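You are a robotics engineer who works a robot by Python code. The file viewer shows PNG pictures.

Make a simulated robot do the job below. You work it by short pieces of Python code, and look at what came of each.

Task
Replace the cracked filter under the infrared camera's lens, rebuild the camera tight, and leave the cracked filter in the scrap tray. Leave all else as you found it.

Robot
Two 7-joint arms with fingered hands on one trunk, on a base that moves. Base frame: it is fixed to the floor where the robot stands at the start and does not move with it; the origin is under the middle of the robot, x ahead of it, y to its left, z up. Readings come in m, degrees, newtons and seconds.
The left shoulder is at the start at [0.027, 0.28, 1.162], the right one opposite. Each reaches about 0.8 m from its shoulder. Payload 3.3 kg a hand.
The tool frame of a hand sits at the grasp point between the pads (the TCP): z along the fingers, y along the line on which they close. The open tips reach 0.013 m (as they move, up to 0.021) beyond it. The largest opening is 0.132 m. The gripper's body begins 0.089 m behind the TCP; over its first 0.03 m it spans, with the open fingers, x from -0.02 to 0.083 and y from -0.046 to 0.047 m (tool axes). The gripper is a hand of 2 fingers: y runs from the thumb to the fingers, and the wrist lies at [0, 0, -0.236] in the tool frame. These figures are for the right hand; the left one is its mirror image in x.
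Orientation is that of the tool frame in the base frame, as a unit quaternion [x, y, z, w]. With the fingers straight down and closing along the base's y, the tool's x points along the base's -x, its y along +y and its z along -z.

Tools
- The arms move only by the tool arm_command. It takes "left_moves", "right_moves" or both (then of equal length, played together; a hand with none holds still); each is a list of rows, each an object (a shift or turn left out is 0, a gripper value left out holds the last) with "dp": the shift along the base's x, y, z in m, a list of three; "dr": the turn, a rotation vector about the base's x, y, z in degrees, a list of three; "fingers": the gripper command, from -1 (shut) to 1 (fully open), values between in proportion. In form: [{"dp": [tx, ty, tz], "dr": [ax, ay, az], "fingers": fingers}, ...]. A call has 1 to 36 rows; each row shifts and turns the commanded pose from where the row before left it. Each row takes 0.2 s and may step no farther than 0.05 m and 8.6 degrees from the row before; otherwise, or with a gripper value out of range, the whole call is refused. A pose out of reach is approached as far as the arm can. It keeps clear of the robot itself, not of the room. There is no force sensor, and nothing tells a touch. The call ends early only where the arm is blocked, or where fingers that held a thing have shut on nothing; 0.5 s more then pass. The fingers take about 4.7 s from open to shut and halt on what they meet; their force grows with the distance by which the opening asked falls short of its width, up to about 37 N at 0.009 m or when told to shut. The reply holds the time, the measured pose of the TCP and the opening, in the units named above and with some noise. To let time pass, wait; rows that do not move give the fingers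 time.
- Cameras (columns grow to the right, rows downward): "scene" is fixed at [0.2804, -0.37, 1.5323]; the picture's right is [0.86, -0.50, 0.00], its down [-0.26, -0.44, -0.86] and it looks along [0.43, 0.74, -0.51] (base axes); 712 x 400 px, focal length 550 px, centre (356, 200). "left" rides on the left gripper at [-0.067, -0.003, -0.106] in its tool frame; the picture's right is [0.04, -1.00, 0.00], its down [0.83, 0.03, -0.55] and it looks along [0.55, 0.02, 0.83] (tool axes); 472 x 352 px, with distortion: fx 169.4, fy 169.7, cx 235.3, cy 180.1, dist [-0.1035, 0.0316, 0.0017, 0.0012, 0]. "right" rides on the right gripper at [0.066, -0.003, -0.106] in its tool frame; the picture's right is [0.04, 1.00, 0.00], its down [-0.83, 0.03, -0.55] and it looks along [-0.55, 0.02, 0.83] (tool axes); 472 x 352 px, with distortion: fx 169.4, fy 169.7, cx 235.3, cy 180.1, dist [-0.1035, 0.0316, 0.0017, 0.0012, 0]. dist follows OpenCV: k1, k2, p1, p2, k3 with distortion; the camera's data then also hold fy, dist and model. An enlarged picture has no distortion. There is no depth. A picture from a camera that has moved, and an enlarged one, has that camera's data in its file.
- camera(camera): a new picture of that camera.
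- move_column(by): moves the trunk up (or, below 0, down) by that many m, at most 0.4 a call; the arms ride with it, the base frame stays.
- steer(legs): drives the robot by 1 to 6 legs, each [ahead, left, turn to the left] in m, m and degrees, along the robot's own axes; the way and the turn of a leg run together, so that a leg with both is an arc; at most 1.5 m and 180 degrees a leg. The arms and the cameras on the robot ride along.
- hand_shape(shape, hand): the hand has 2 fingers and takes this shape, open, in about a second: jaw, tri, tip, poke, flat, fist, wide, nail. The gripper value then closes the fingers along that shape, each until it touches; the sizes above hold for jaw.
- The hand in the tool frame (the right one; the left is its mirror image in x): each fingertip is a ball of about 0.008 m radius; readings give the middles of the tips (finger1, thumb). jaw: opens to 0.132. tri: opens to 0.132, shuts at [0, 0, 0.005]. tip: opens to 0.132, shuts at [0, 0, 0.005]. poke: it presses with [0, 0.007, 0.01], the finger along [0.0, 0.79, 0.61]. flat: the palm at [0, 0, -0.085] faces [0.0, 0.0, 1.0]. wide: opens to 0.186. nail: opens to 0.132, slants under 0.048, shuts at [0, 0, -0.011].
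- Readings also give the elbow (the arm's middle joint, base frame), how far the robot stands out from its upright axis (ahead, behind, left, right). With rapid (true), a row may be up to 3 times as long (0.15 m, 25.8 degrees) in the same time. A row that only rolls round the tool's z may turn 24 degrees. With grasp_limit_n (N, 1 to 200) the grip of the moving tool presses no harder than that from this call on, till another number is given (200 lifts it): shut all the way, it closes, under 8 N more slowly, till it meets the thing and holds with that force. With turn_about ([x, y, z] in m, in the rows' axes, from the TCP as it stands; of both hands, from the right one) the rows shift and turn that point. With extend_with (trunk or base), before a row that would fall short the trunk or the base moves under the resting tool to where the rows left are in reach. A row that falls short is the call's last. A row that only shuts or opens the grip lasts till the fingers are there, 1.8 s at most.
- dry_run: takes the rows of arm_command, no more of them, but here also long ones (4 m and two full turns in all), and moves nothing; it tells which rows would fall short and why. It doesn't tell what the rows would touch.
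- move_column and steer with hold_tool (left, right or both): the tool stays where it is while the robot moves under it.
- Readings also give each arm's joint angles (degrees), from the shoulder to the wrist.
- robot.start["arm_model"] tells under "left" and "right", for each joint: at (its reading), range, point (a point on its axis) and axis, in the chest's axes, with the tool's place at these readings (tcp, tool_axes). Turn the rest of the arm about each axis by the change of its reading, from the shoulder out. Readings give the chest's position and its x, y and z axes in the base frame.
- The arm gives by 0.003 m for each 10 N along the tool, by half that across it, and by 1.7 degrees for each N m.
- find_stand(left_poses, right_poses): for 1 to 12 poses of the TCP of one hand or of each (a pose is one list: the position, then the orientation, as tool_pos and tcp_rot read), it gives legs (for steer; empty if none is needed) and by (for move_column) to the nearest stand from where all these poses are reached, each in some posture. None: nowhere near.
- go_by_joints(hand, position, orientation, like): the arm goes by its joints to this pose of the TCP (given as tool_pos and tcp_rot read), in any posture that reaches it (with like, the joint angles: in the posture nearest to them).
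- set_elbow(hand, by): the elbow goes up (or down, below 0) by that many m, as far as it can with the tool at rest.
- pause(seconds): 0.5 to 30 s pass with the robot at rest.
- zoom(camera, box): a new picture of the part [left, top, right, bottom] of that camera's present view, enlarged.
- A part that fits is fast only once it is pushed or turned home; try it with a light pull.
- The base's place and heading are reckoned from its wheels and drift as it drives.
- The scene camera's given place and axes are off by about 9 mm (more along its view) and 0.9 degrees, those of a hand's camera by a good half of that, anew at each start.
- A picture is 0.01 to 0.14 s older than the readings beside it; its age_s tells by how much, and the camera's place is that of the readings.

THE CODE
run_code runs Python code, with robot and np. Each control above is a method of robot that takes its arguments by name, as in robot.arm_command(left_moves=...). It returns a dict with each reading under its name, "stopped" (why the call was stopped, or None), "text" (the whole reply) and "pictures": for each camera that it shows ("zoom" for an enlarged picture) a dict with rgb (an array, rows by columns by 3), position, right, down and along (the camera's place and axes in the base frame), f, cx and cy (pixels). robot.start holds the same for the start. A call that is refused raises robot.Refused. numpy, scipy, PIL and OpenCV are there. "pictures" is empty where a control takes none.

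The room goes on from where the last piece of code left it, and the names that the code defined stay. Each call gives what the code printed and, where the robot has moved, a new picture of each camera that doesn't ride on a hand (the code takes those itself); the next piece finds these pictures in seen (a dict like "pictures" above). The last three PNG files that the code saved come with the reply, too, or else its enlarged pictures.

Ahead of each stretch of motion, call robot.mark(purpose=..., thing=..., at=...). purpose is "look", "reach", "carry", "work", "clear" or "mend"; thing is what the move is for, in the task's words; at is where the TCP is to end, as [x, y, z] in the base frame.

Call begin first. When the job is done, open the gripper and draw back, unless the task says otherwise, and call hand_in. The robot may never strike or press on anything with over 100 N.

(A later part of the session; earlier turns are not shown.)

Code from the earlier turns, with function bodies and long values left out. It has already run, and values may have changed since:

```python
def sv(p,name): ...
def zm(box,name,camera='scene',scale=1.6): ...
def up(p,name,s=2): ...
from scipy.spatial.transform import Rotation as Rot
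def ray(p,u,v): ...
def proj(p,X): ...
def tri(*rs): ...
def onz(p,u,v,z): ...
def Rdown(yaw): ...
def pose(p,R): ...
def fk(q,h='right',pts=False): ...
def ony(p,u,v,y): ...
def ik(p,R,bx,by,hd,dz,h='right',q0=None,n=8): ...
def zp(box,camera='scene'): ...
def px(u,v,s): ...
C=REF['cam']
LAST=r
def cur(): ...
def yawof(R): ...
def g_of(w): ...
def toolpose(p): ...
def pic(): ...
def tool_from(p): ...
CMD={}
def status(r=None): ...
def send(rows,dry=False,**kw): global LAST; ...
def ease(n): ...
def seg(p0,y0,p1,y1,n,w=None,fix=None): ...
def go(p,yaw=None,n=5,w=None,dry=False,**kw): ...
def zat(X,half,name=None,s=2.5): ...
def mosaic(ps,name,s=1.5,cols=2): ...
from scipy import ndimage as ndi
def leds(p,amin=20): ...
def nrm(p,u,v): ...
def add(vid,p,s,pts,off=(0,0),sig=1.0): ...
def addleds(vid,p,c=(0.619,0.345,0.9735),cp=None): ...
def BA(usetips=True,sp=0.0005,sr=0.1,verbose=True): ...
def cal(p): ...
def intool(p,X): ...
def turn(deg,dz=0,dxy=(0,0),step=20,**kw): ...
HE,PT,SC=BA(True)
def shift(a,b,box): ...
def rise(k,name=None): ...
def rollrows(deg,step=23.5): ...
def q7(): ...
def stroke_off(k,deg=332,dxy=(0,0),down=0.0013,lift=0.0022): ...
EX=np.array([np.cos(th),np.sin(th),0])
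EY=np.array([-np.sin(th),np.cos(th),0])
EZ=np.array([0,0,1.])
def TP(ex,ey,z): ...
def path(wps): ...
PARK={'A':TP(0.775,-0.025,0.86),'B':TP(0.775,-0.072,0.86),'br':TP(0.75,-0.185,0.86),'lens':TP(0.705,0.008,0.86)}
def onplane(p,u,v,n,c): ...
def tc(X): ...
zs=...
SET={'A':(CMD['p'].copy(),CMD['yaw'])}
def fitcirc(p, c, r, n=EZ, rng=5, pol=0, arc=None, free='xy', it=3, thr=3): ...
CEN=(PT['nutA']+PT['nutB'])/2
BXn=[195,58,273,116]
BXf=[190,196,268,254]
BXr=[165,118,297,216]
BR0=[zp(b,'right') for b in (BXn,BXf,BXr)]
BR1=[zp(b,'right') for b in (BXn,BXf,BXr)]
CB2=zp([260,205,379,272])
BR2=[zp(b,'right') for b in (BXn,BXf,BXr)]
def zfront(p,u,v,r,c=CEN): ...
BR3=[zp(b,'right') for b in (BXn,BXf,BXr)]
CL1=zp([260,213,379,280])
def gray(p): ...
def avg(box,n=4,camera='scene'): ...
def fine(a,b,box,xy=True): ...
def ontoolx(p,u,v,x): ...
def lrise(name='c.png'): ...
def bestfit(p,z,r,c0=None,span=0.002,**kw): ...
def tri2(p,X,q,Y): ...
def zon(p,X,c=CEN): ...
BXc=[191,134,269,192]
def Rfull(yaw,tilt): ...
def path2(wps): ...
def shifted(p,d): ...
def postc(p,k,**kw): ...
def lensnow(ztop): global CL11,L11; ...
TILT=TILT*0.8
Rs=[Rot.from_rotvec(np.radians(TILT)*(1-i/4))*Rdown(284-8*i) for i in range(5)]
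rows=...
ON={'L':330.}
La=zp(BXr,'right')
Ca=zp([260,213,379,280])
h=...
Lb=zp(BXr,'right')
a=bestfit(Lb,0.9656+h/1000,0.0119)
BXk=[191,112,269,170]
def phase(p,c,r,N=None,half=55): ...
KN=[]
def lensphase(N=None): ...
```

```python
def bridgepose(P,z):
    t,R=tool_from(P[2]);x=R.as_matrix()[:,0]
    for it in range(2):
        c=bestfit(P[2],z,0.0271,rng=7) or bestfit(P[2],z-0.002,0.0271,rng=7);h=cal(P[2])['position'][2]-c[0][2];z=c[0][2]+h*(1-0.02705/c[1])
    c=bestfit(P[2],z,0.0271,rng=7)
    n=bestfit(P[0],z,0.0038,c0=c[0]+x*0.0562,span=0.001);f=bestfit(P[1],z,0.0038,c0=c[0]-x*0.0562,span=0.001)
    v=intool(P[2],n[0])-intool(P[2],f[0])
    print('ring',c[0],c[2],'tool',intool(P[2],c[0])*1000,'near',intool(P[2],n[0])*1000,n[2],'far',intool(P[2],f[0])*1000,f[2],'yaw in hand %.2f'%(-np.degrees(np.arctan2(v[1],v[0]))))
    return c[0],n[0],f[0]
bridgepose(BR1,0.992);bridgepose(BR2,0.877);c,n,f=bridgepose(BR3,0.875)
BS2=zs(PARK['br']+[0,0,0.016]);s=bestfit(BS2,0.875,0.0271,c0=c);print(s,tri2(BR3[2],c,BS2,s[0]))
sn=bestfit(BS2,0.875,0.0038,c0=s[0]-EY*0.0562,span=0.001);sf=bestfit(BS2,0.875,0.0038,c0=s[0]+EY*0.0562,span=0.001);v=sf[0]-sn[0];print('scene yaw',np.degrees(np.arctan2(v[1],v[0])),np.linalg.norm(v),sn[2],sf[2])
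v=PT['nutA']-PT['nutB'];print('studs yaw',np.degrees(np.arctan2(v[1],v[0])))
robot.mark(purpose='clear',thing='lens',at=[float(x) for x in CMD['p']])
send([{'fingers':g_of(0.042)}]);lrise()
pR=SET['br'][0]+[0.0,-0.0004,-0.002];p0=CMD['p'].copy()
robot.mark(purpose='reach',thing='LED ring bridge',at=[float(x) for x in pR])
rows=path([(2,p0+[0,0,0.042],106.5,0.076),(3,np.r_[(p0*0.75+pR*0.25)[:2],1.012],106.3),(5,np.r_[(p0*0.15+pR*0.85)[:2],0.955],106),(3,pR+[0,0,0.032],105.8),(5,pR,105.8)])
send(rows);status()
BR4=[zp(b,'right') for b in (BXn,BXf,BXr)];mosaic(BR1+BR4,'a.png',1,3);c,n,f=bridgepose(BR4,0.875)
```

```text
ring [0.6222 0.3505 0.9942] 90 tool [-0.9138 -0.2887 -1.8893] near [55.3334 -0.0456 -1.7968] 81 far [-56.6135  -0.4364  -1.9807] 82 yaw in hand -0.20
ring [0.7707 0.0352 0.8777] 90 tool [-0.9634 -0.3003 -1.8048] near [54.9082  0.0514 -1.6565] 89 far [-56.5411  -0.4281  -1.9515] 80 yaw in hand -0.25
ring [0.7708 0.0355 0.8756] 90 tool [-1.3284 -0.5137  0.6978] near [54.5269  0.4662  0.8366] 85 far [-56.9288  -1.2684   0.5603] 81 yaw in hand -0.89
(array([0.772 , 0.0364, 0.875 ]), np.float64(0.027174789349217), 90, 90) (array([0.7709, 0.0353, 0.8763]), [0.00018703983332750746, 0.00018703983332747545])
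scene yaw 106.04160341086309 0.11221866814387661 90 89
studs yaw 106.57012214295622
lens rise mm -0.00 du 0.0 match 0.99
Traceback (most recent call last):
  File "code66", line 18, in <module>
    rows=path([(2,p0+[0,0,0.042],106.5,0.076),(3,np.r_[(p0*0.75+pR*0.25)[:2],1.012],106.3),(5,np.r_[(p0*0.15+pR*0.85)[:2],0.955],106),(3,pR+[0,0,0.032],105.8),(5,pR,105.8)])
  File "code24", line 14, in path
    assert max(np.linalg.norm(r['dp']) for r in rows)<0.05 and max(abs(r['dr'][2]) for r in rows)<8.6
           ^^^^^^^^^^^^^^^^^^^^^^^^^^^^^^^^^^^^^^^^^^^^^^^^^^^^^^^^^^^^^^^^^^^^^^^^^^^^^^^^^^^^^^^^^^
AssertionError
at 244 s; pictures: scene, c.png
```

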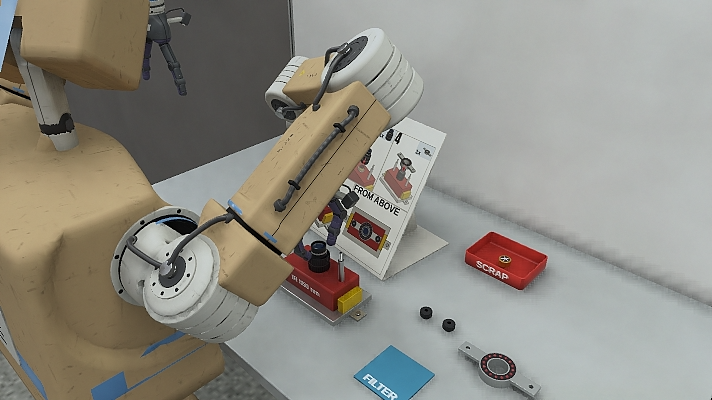

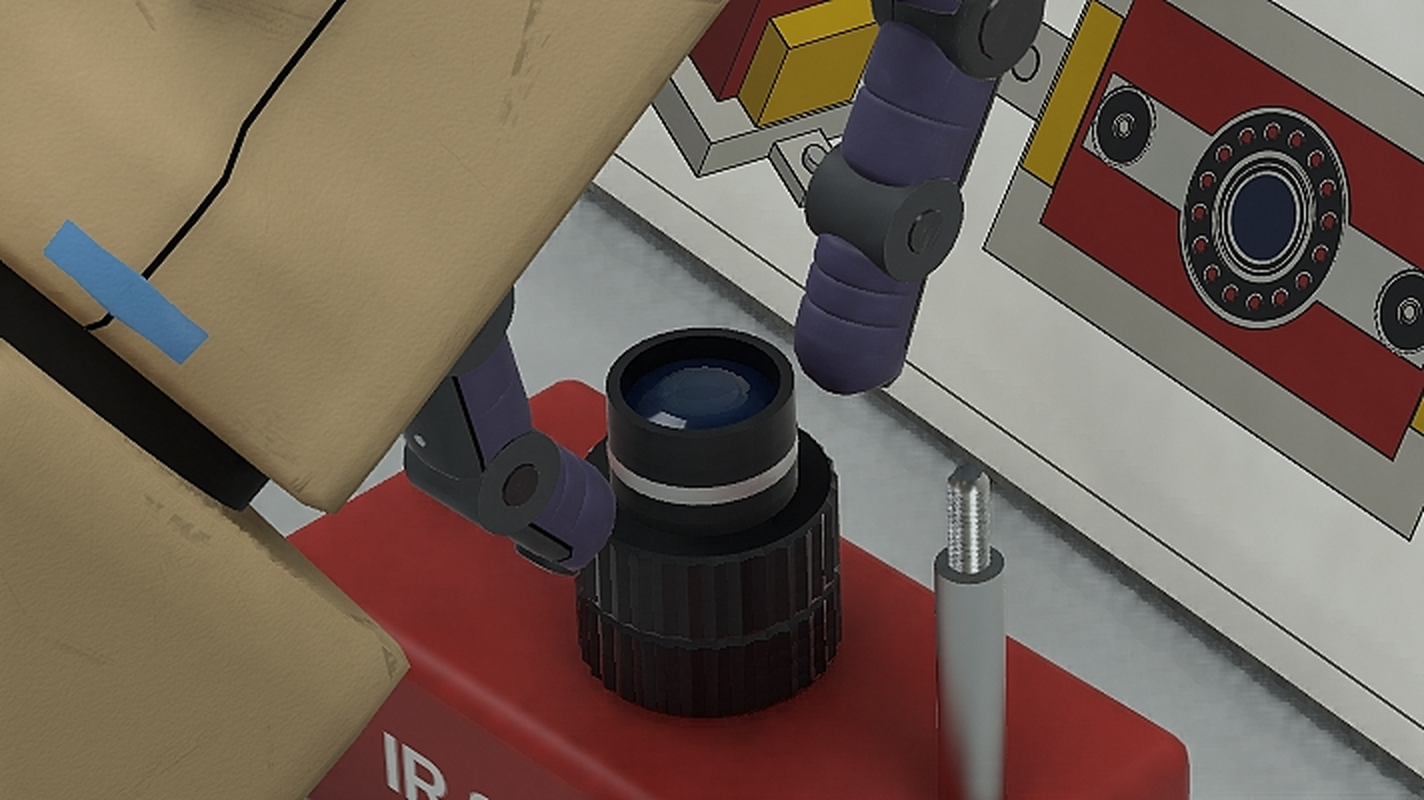

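```python
A=avg([260,213,379,280]);print('band',fine(CL1,A,(325,228,392,256)),'rim',fine(CL1,A,(312,160,390,178)))
pR=SET['br'][0]+EY*0.0008+[0,0,-0.002];p0=CMD['p'].copy()
robot.mark(purpose='reach',thing='LED ring bridge',at=[float(x) for x in pR])
rows=path([(2,p0+[0,0,0.042],106.5,0.076),(3,np.r_[(p0*0.8+pR*0.2)[:2],1.012],106.3),(7,np.r_[(p0*0.12+pR*0.88)[:2],0.955],106),(3,pR+[0,0,0.032],105.8),(5,pR,105.8)])
send(rows);status()
BR4=[zp(b,'right') for b in (BXn,BXf,BXr)];mosaic(BR1+BR4,'a.png',1,3);c,n,f=bridgepose(BR4,0.875)
```

```text
band (array([-0.09,  0.01]), 2.3) rim (array([ 0.02, -0.  ]), 1.8)
t 248.6 stop None 
 cmd [0.7714 0.0364 0.874 ] 105.8 read [0.7695 0.0354 0.8732] cam [0.7683 0.0347 0.8725] yaw 106.21 tilt [-0.13  0.07] 
 w 0.0744 [[0.0007, 0.0452, 0.0049], [-0.0007, -0.0463, 0.0046]] q [120.5, 53.1, -132.9, 89.8, -70.4, 16.7, -55.5] chest [0.263, 0.352, 1.1604]
ring [0.7698 0.0358 0.8755] 90 tool [-0.5628 -1.7258 -2.9504] near [55.2979 -1.3422 -3.0515] 87 far [-56.1167  -1.8571  -2.8495] 82 yaw in hand -0.26
at 249 s; pictures: scene, a.png
```

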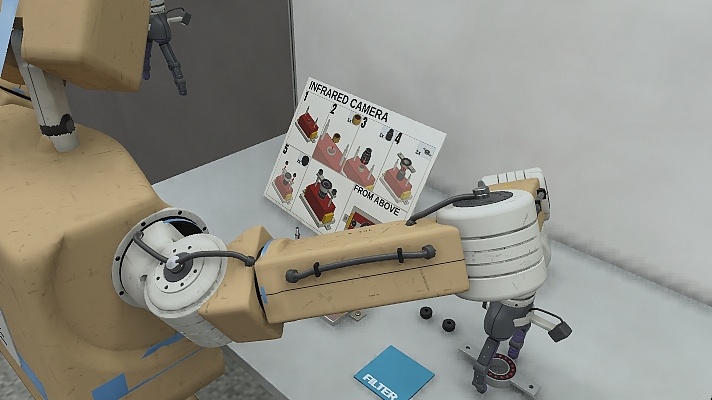

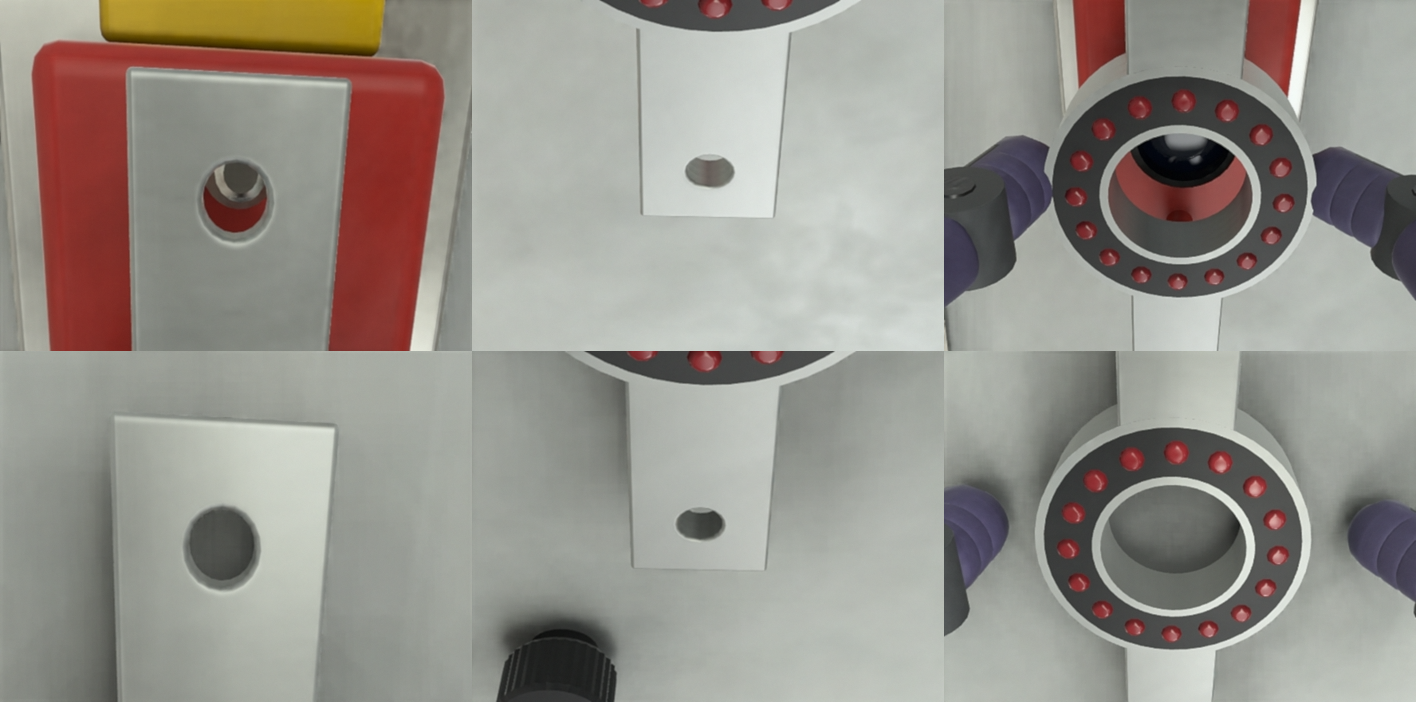

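```python
send([{'dp':[float(x) for x in EX*0.001+EZ*0.0008],'fingers':-1},{'fingers':-1},{},{}],grasp_limit_n=18);status()
BR5=[zp(b,'right') for b in (BXn,BXf,BXr)];bridgepose(BR5,0.8755)
if 0.048<LAST['right_gripper_width']<0.058:
    p0=CMD['p'].copy();pR=np.array([0.6215,0.3497,0.989])
    robot.mark(purpose='carry',thing='LED ring bridge',at=[0.6215,0.3497,0.966])
    rows=path([(3,p0+[0,0,0.04],105.9),(4,np.r_[(p0*0.75+pR*0.25)[:2],1.0],106.1),(7,np.r_[(p0*0.04+pR*0.96)[:2],1.022],106.5),(3,pR+[0,0,0.01],106.5),(2,pR,106.5),(2,pR,106.5)])
    send(rows);status()
    BR6=[zp(b,'right') for b in (BXn,BXf,BXr)];mosaic(BR1+BR6,'a.png',1,3);c,n,f=bridgepose(BR6,0.991);CB6=zp([260,205,379,272]);up(CB6,'c.png')
```

```text
t 250.5 stop None 
 cmd [0.7724 0.0367 0.8748] 105.8 read [0.7719 0.0372 0.8745] cam [0.7712 0.0364 0.8734] yaw 106.15 tilt [0.   0.11] 
 w 0.0521 [[0.0005, 0.0356, 0.0041], [0.0006, -0.0322, 0.0039]] q [120.3, 52.7, -132.8, 89.4, -70.3, 16.8, -55.5] chest [0.2633, 0.3518, 1.1604]
ring [0.7692 0.0378 0.8766] 90 tool [-1.9202  1.5695 -3.198 ] near [53.9447  1.7173 -3.2989] 89 far [-57.3749   1.7314  -3.0981] 78 yaw in hand 0.01
t 255.6 stop None 
 cmd [0.6215 0.3497 0.989 ] 106.5 read [0.6203 0.3494 0.9904] cam [0.6196 0.3493 0.9898] yaw 106.63 tilt [0.02 0.13] 
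 w 0.0519 [[0.0005, 0.0356, 0.0041], [0.0006, -0.0322, 0.0039]] q [130.2, 9.8, -109.4, 105.2, -67.8, 32.8, 6.2] chest [0.2625, 0.3549, 1.162]
ring [0.6176 0.3508 0.9929] 90 tool [-1.9871  1.5423 -3.0797] near [53.8755  1.8195 -3.1982] 79 far [-57.4096   1.6745  -2.9625] 73 yaw in hand -0.07
at 256 s; pictures: scene, a.png, c.png
```

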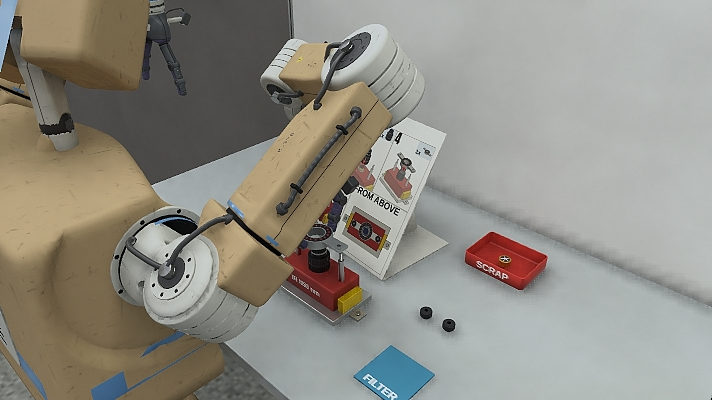

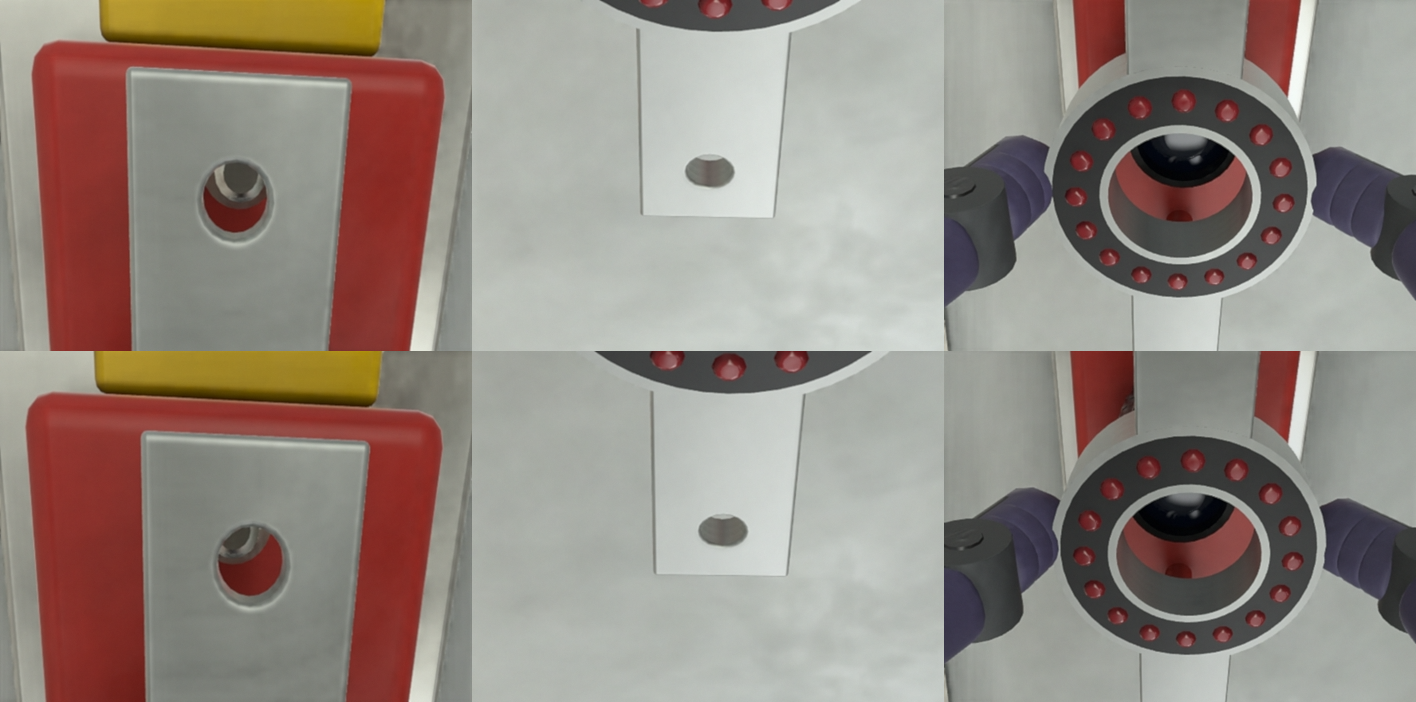

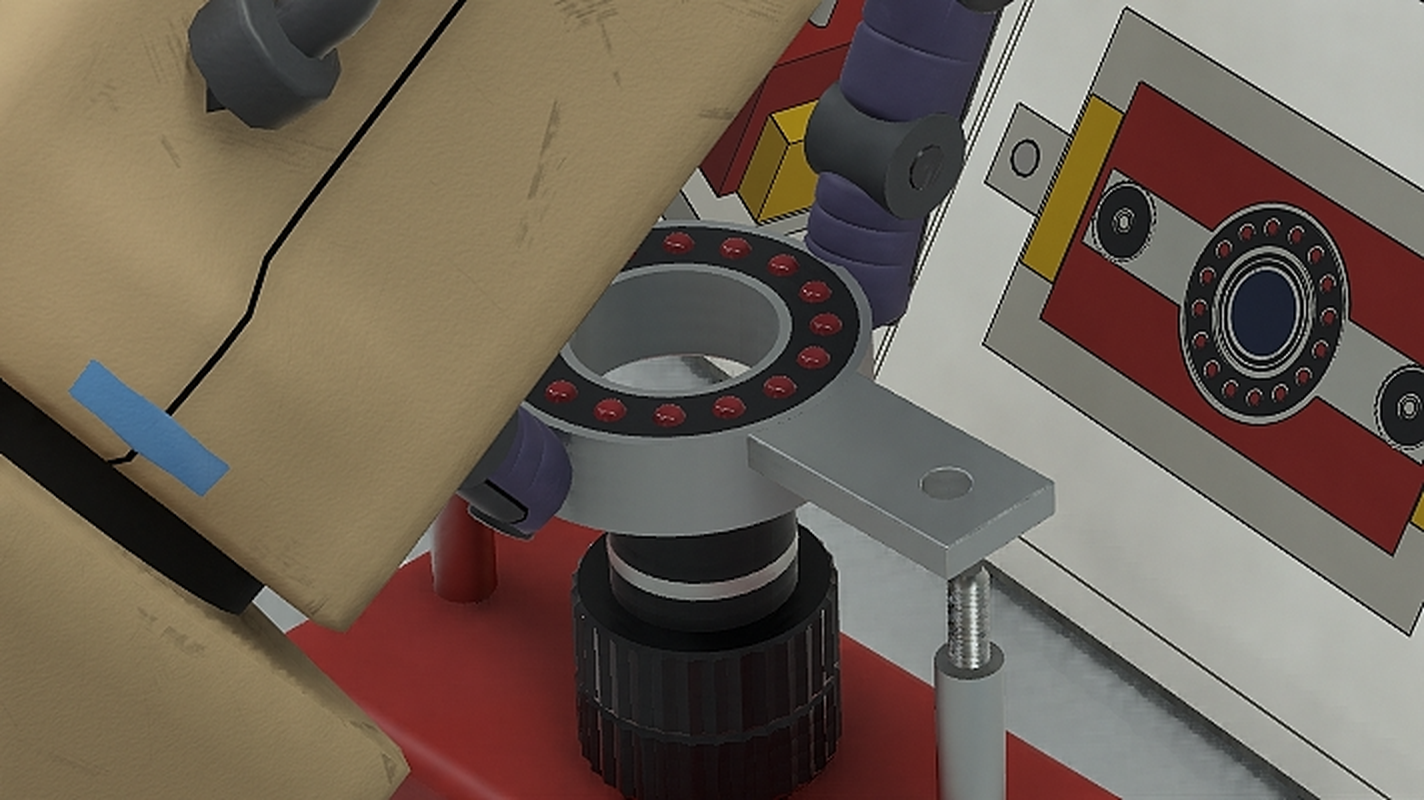

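```python
def bridgenow(P,CB,z):
    c,n,f=bridgepose(P,z)
    l=bestfit(P[2],0.9656,0.014,c0=CEN,arc=(50,165),free='xy');print('lens',l,(l[0]-CEN)[:2]*1000)
    s=bestfit(P[0],0.9777,0.002,c0=PT['nutB'],span=0.0008,arc=(20,190),free='xy');print('stud',s,(s[0]-PT['nutB'])[:2]*1000)
    print('ring-lens',(c-l[0])[:2]*1000,'hole-stud',(n-s[0])[:2]*1000)
    dd=np.r_[(CEN-l[0])[:2],0]
    sc=bestfit(CB,c[2],0.0271,c0=c+dd);sn=bestfit(CB,c[2],0.0038,c0=n+dd,span=0.001)
    X,e=tri2(shifted(P[2],dd),c+dd,CB,sc[0]);Y,e2=tri2(shifted(P[2],dd),n+dd,CB,sn[0]);v=X-Y
    print('ring',X,e[0],(X-CEN)[:2]*1000,'hole',Y,e2[0],(Y-PT['nutB'])[:2]*1000,'yaw',np.degrees(np.arctan2(v[1],v[0])))
    return X,Y
bridgenow(BR1,CB2,0.993);X,Y=bridgenow(BR6,CB6,0.992)
```

```text
ring [0.6222 0.3505 0.9942] 90 tool [-0.9126 -0.2894 -1.8916] near [55.3321 -0.046  -1.7991] 81 far [-56.6034  -0.4352  -1.983 ] 81 yaw in hand -0.20
lens (array([0.6219, 0.3498, 0.9656]), 0.014, 39, 39) [1.3502 0.2154]
stud (array([0.6379, 0.2953, 0.9777]), 0.002, 53, 57) [ 1.29   -0.4256]
ring-lens [0.3   0.703] hole-stud [0.3094 1.2571]
ring [0.6206 0.3513 0.9922] 0.00011172253148239595 [0.0273 1.7372] hole [0.6366 0.2966 0.9921] 0.00019556652634924773 [0.0217 0.869 ] yaw 106.3158279240213
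ring [0.6176 0.3508 0.9929] 90 tool [-1.9907  1.5429 -3.073 ] near [53.8734  1.8124 -3.1915] 80 far [-57.4152   1.6754  -2.9559] 73 yaw in hand -0.07
lens (array([0.6201, 0.3496, 0.9656]), 0.014, 38, 39) [-0.5233  0.0399]
stud (array([0.636 , 0.2957, 0.9777]), 0.002, 38, 57) [-0.6378 -0.0801]
ring-lens [-2.5019  1.1149] hole-stud [-2.6745  1.4748]
ring [0.6179 0.3511 0.9923] 2.4405703824997955e-05 [-2.6348  1.4913] hole [0.634  0.297  0.9922] 0.0002419065763382708 [-2.6139  1.2874] yaw 106.53136493722015
at 256 s; pictures: none, as the robot has not moved
```

```python
send(seg(CMD['p'],0,CMD['p']+[0.0024,-0.0012,-0.0065],0,3)+[{}]);status()
BR7=[zp(b,'right') for b in (BXn,BXf,BXr)];CB7=zp([260,205,379,272]);mosaic(BR7,'a.png',1,3);up(CB7,'c.png');X,Y=bridgenow(BR7,CB7,0.986)
```

```text
t 256.7 stop None 
 cmd [0.6239 0.3485 0.9825] 106.5 read [0.6227 0.3463 0.9832] cam [0.6205 0.3474 0.9811] yaw 106.51 tilt [0.02 0.12] 
 w 0.0519 [[0.0005, 0.0356, 0.0041], [0.0006, -0.0322, 0.0039]] q [129.1, 10.2, -109.9, 105.7, -67.3, 31.4, 6.2] chest [0.2625, 0.355, 1.162]
ring [0.6185 0.3489 0.9842] 90 tool [-1.9822  1.55   -3.0763] near [53.8967  1.8693 -3.1812] 79 far [-57.4632   1.674   -2.9726] 70 yaw in hand -0.10
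lens (array([0.6192, 0.3499, 0.9656]), 0.014, 39, 39) [-1.381   0.3441]
stud (array([0.635 , 0.2958, 0.9777]), 0.002, 49, 57) [-1.599   0.0864]
ring-lens [-0.7255 -1.0785] hole-stud [-0.9505 -0.6422]
ring [0.6197 0.3489 0.9836] 1.0790347938482843e-06 [-0.8508 -0.6967] hole [0.6356 0.2948 0.9837] 0.00022762170287925372 [-0.9999 -0.9731] yaw 106.34494359686708
at 257 s; pictures: scene, a.png, c.png
```

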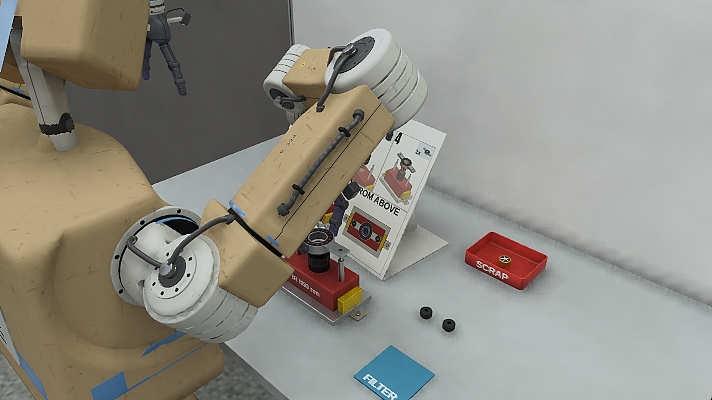

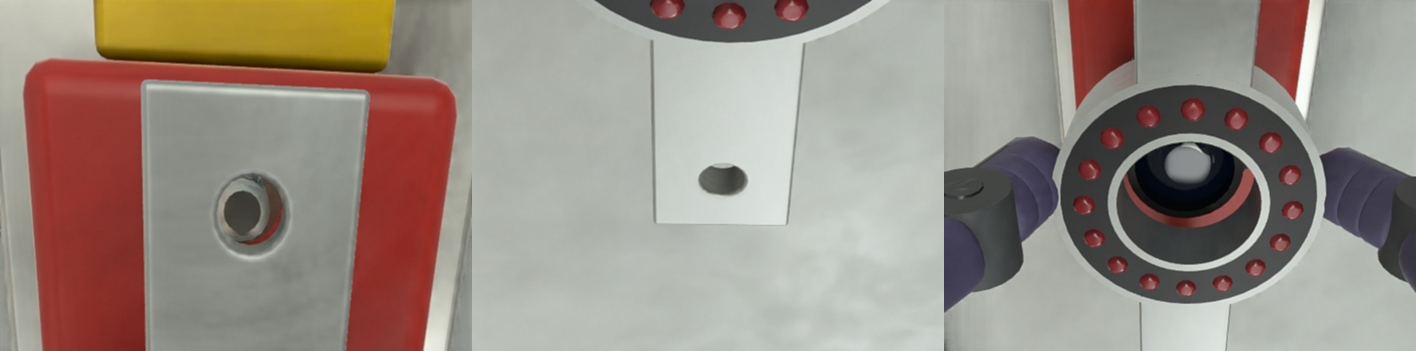

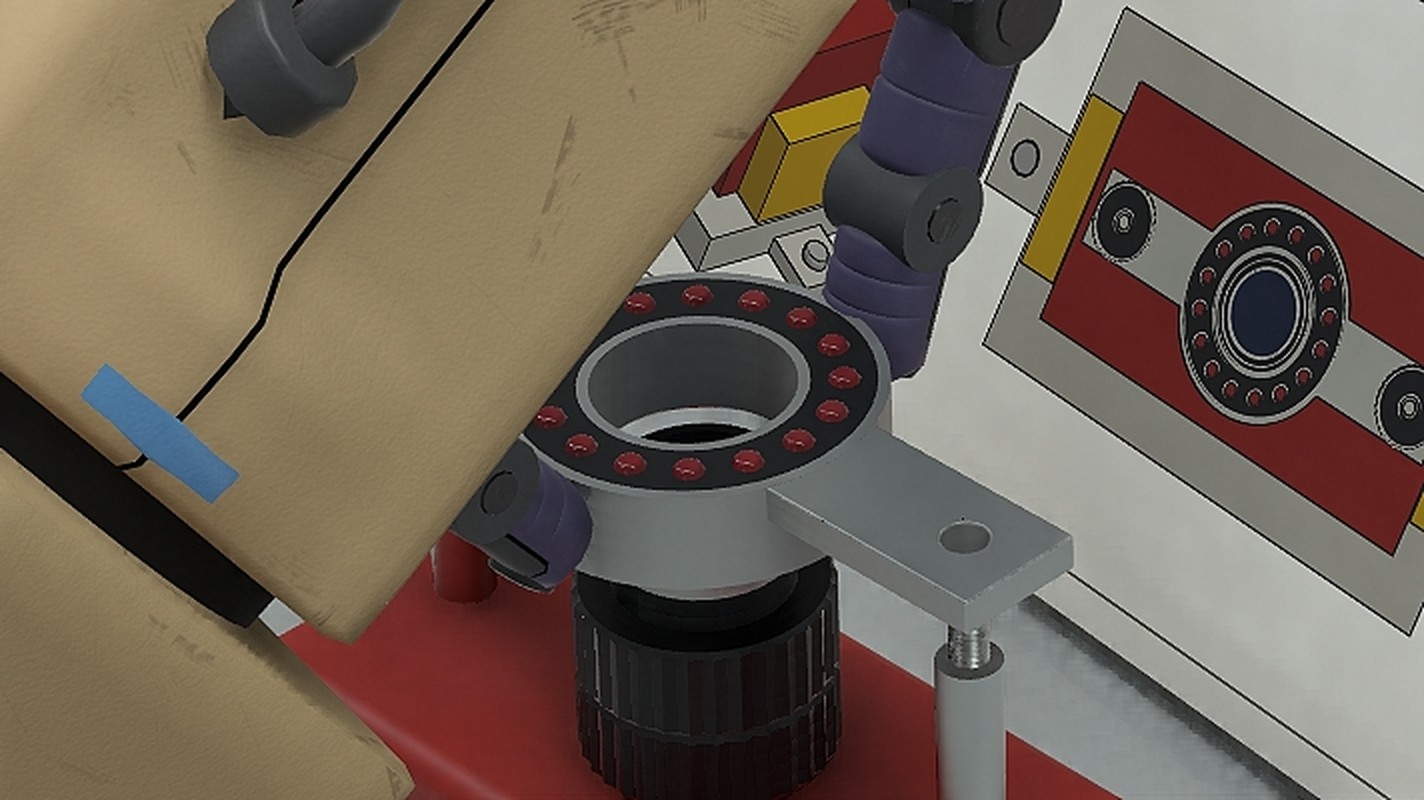

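```python
send([{'dp':[0.0007,0.0006,-0.0003]},{'dp':[0,0,-0.0012]},{'dp':[0,0,-0.002]},{'dp':[0,0,-0.0025]}]);status()
CB8=zp([260,205,379,272]);sc=bestfit(CB8,0.9776,0.0271,c0=CEN);z,lat=zon(CB8,sc[0]);print(sc,z,lat)
if z<0.9795:
    go(CMD['p']+[0,0,0.9665-z-0.0005],n=4);status()
CB8=zp([260,205,379,272]);sc=bestfit(CB8,0.967,0.0271,c0=CEN);print(sc,zon(CB8,sc[0]))
sc=bestfit(C,0.967,0.0271,c0=CEN);print('ref',sc,zon(C,sc[0]))
BR8=[zp(b,'right') for b in (BXn,BXf,BXr)];mosaic(BR0+BR8,'a.png',1,3);up(CB8,'c.png')
```

```text
t 257.7 stop None 
 cmd [0.6246 0.3491 0.9765] 106.5 read [0.6238 0.3472 0.9774] cam [0.6227 0.3481 0.9755] yaw 106.62 tilt [-0.08  0.1 ] 
 w 0.0519 [[0.0005, 0.0356, 0.0041], [0.0006, -0.0322, 0.0039]] q [128.4, 9.9, -110.3, 105.4, -67.1, 30.7, 6.1] chest [0.2625, 0.355, 1.162]
(array([0.6218, 0.3522, 0.9776]), np.float64(0.027332986522738714), 54, 90) 0.9796366901918369 [ 0. -0.]
(array([0.6218, 0.3518, 0.967 ]), np.float64(0.027448444196616555), 13, 90) (np.float64(0.9688117227255256), array([ 0.0002, -0.0001]))
ref (array([0.6209, 0.3502, 0.967 ]), np.float64(0.02720667155666851), 87, 90) (np.float64(0.9674718142494985), array([ 0., -0.]))
at 258 s; pictures: scene, a.png, c.png
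```

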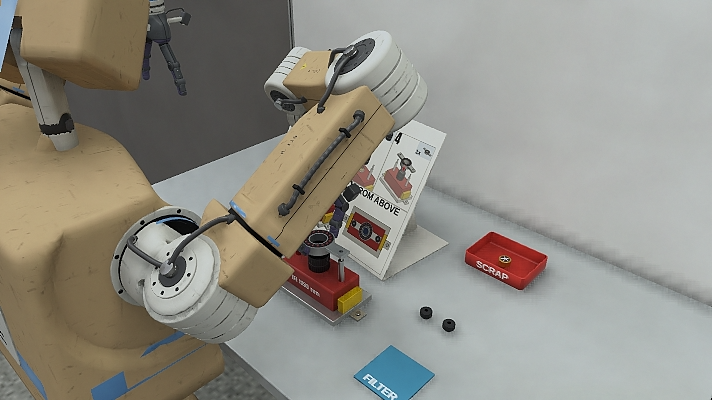

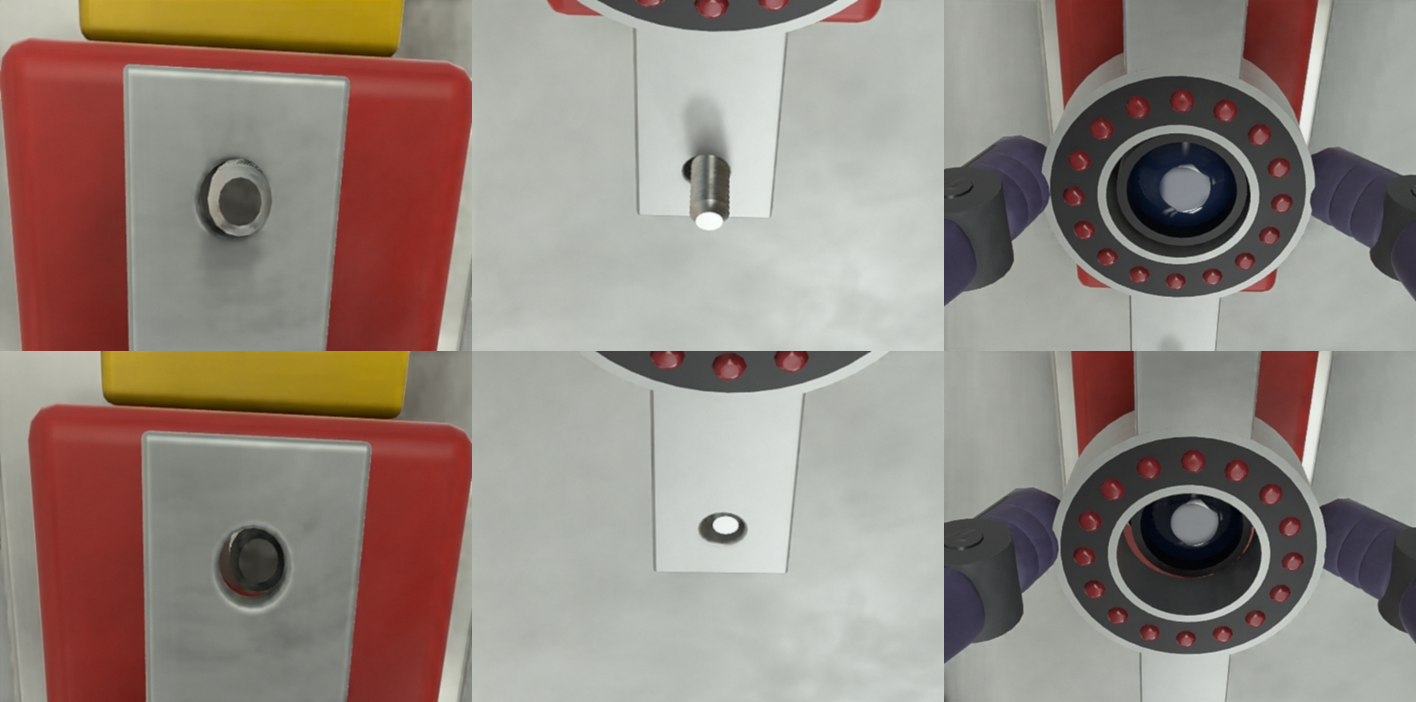

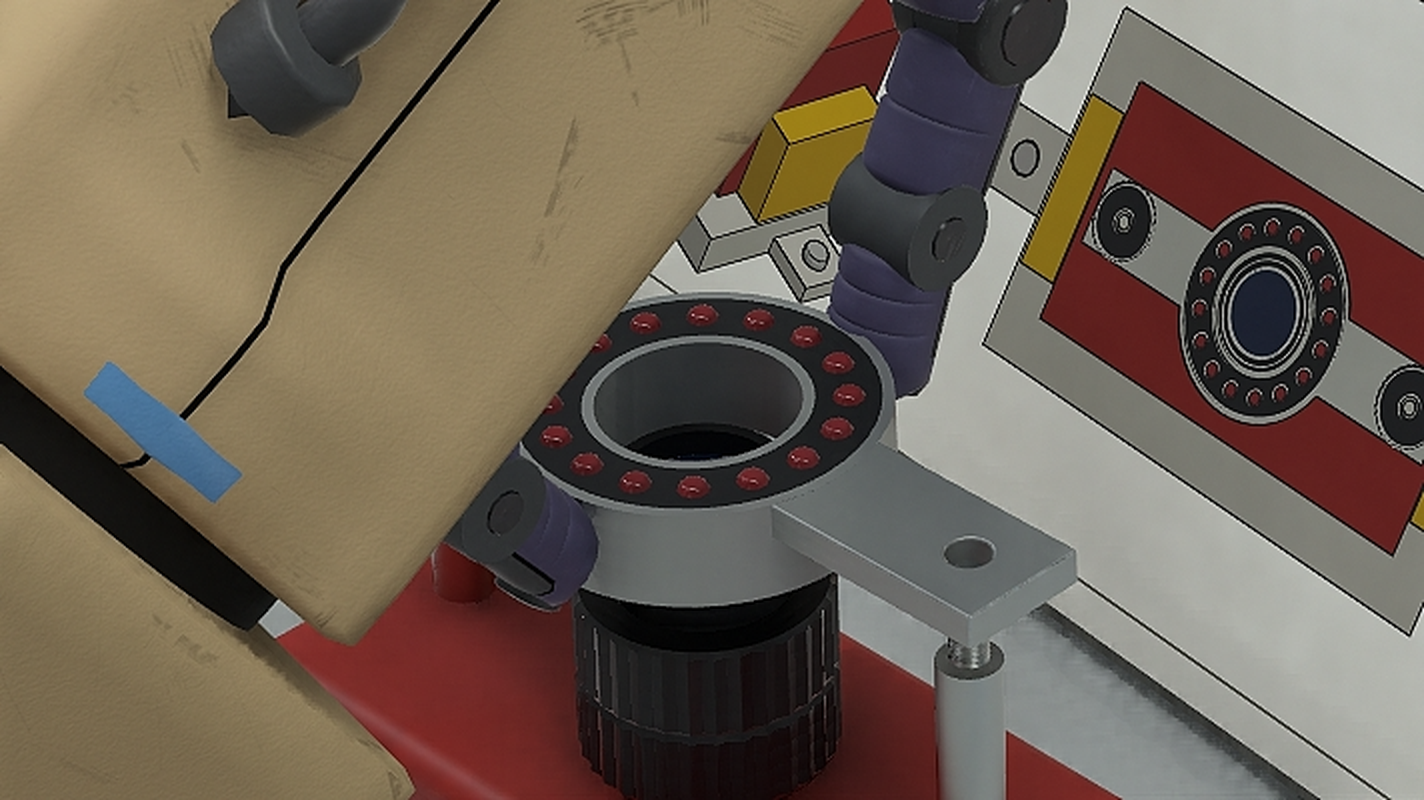

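```python
go(CMD['p']+[-0.0003,0,-0.0128],n=5);status()
CB8=zp([260,213,379,280]);sc=bestfit(CB8,0.9675,0.0271,c0=CEN);print(sc,zon(CB8,sc[0]))
BR8=[zp(b,'right') for b in (BXn,BXf,BXr)];mosaic(BR0+BR8,'a.png',1,3);up(CB8,'c.png')
```

```text
t 259.0 stop None 
 cmd [0.6243 0.3491 0.9637] 106.5 read [0.6242 0.3476 0.9653] cam [0.6232 0.3479 0.9643] yaw 106.59 tilt [0.08 0.18] 
 w 0.0519 [[0.0005, 0.0356, 0.0041], [0.0006, -0.0322, 0.0039]] q [126.8, 9.9, -110.8, 106.0, -66.5, 28.7, 6.7] chest [0.2622, 0.3549, 1.1621]
(array([0.6211, 0.3502, 0.9675]), np.float64(0.027279307792964884), 78, 90) (np.float64(0.9680754975139161), array([ 0.0002, -0.0001]))
at 259 s; pictures: scene, a.png, c.png
```

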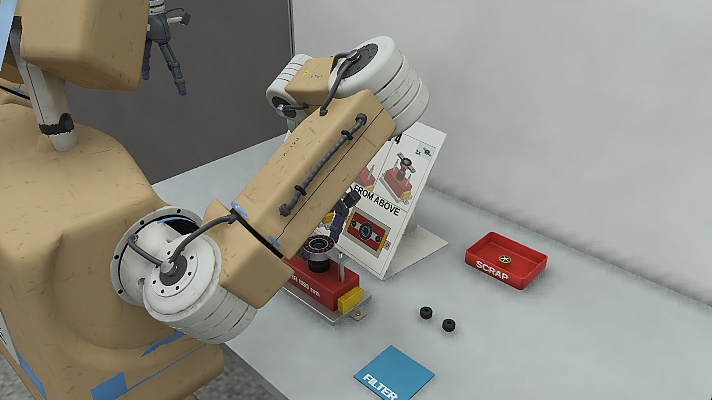

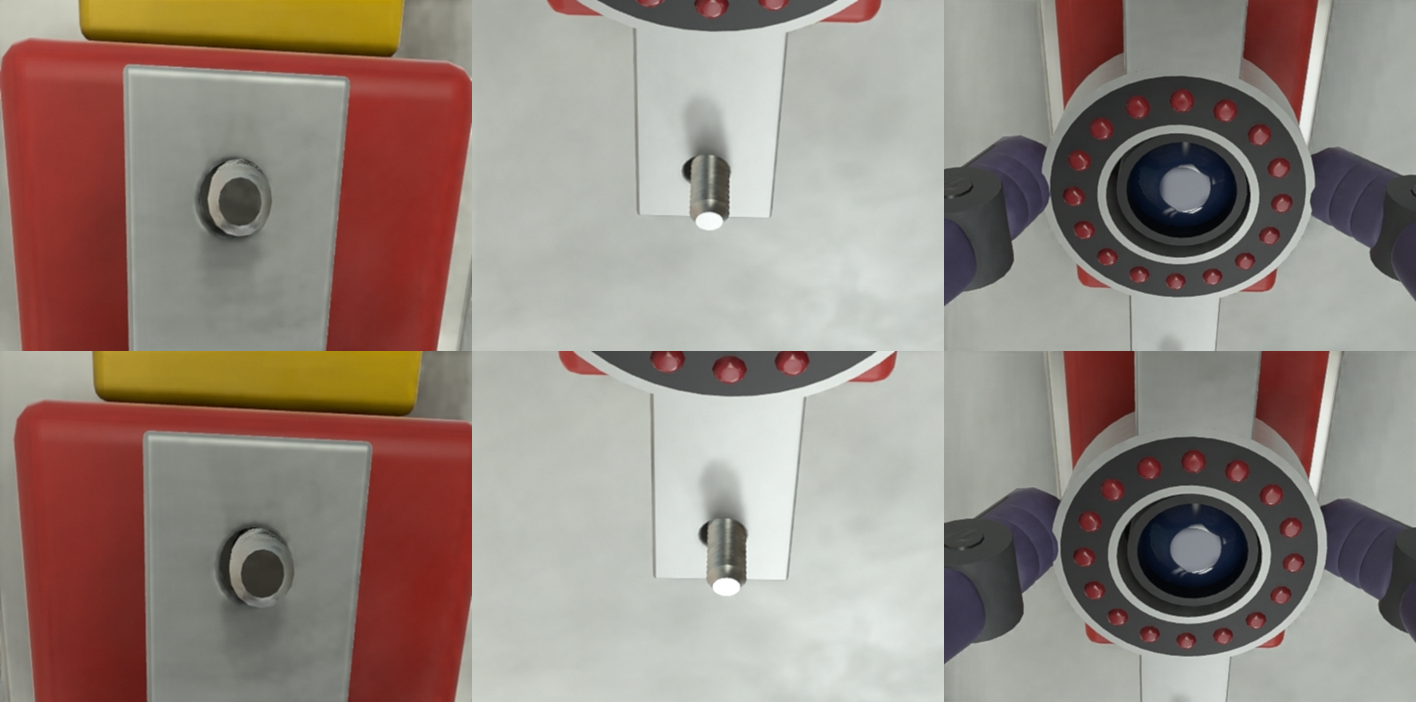

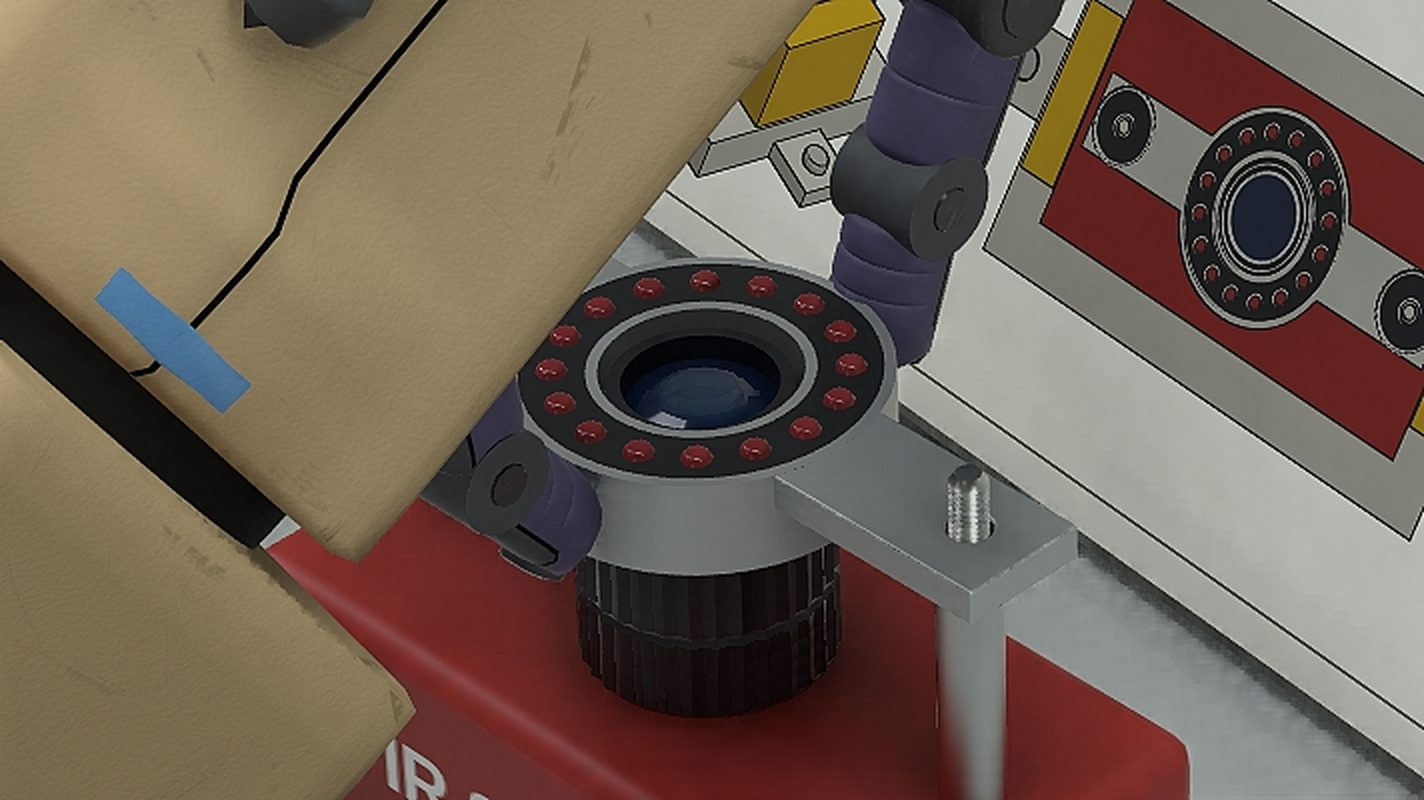

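```python
NP={}
for k in 'AB':
    p=zs(PARK[k]+[0,0,0.015]);s=bestfit(p,0.8753,0.0033,c0=PARK[k]+[0,-0.001,0],span=0.001);NP[k]=s[0];print(k,s,SET[k])
robot.mark(purpose='clear',thing='LED ring bridge',at=[float(x) for x in CMD['p']])
send([{'fingers':g_of(0.072)}]);CB9=zp([260,213,379,280]);sc=bestfit(CB9,0.9675,0.0271,c0=CEN);print(sc,zon(CB9,sc[0]))
pN=np.r_[NP['A'][:2]+[0.0007,0.0008],0.8745];p0=CMD['p'].copy()
robot.mark(purpose='reach',thing='left thumb nut',at=[float(x) for x in pN])
rows=path([(2,p0+[0,0,0.042],106.5,0.072),(3,np.r_[(p0*0.72+pN*0.28)[:2],1.012],120,0.038),(5,np.r_[(p0*0.1+pN*0.9)[:2],0.965],142),(3,pN+[0,0,0.032],150),(4,pN,150),(1,pN,150)])
send(rows);status()
def nutintool(p):
    t=tool_from(p)[0];z=t[2]+0.001
    a=bestfit(p,z,0.0033,span=0.001,rng=8);print('nut in tool',intool(p,a[0])*1000,'r',a[1],a[2],'world d',(a[0]-t)*1000);return a[0]-t
N4=zp(BXc,'right');up(N4,'a.png',2);d=nutintool(N4);zs(NP['A'],'b.png')
```

```text
A (array([0.7502, 0.1946, 0.8753]), np.float64(0.003326792703185254), 90, 90) (array([0.7502, 0.1961, 0.8736]), np.float64(106.5))
B (array([0.7655, 0.1502, 0.8753]), np.float64(0.0033138904912636447), 90, 90) (array([0.7635, 0.1511, 0.8738]), np.float64(106.5))
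(array([0.6212, 0.3502, 0.9675]), np.float64(0.0271857340662737), 78, 90) (np.float64(0.9680576279550234), array([ 0.0003, -0.0001]))
t 264.6 stop None 
 cmd [0.7509 0.1954 0.8745] 150.0 read [0.7501 0.1961 0.8772] cam [0.75   0.1949 0.8766] yaw 150.03 tilt [-0.24  0.14] 
 w 0.038 [[-0.0004, 0.0266, 0.0055], [0.0008, -0.0268, 0.0046]] q [115.2, 32.4, -124.7, 94.3, -66.6, 17.8, -73.2] chest [0.2644, 0.3535, 1.1636]
nut in tool [ 2.6488 -1.093  -1.0128] r 0.0032402252487988233 90 world d [ 2.8448 -0.3786  1.    ]
at 265 s; pictures: scene, a.png, b.png
```

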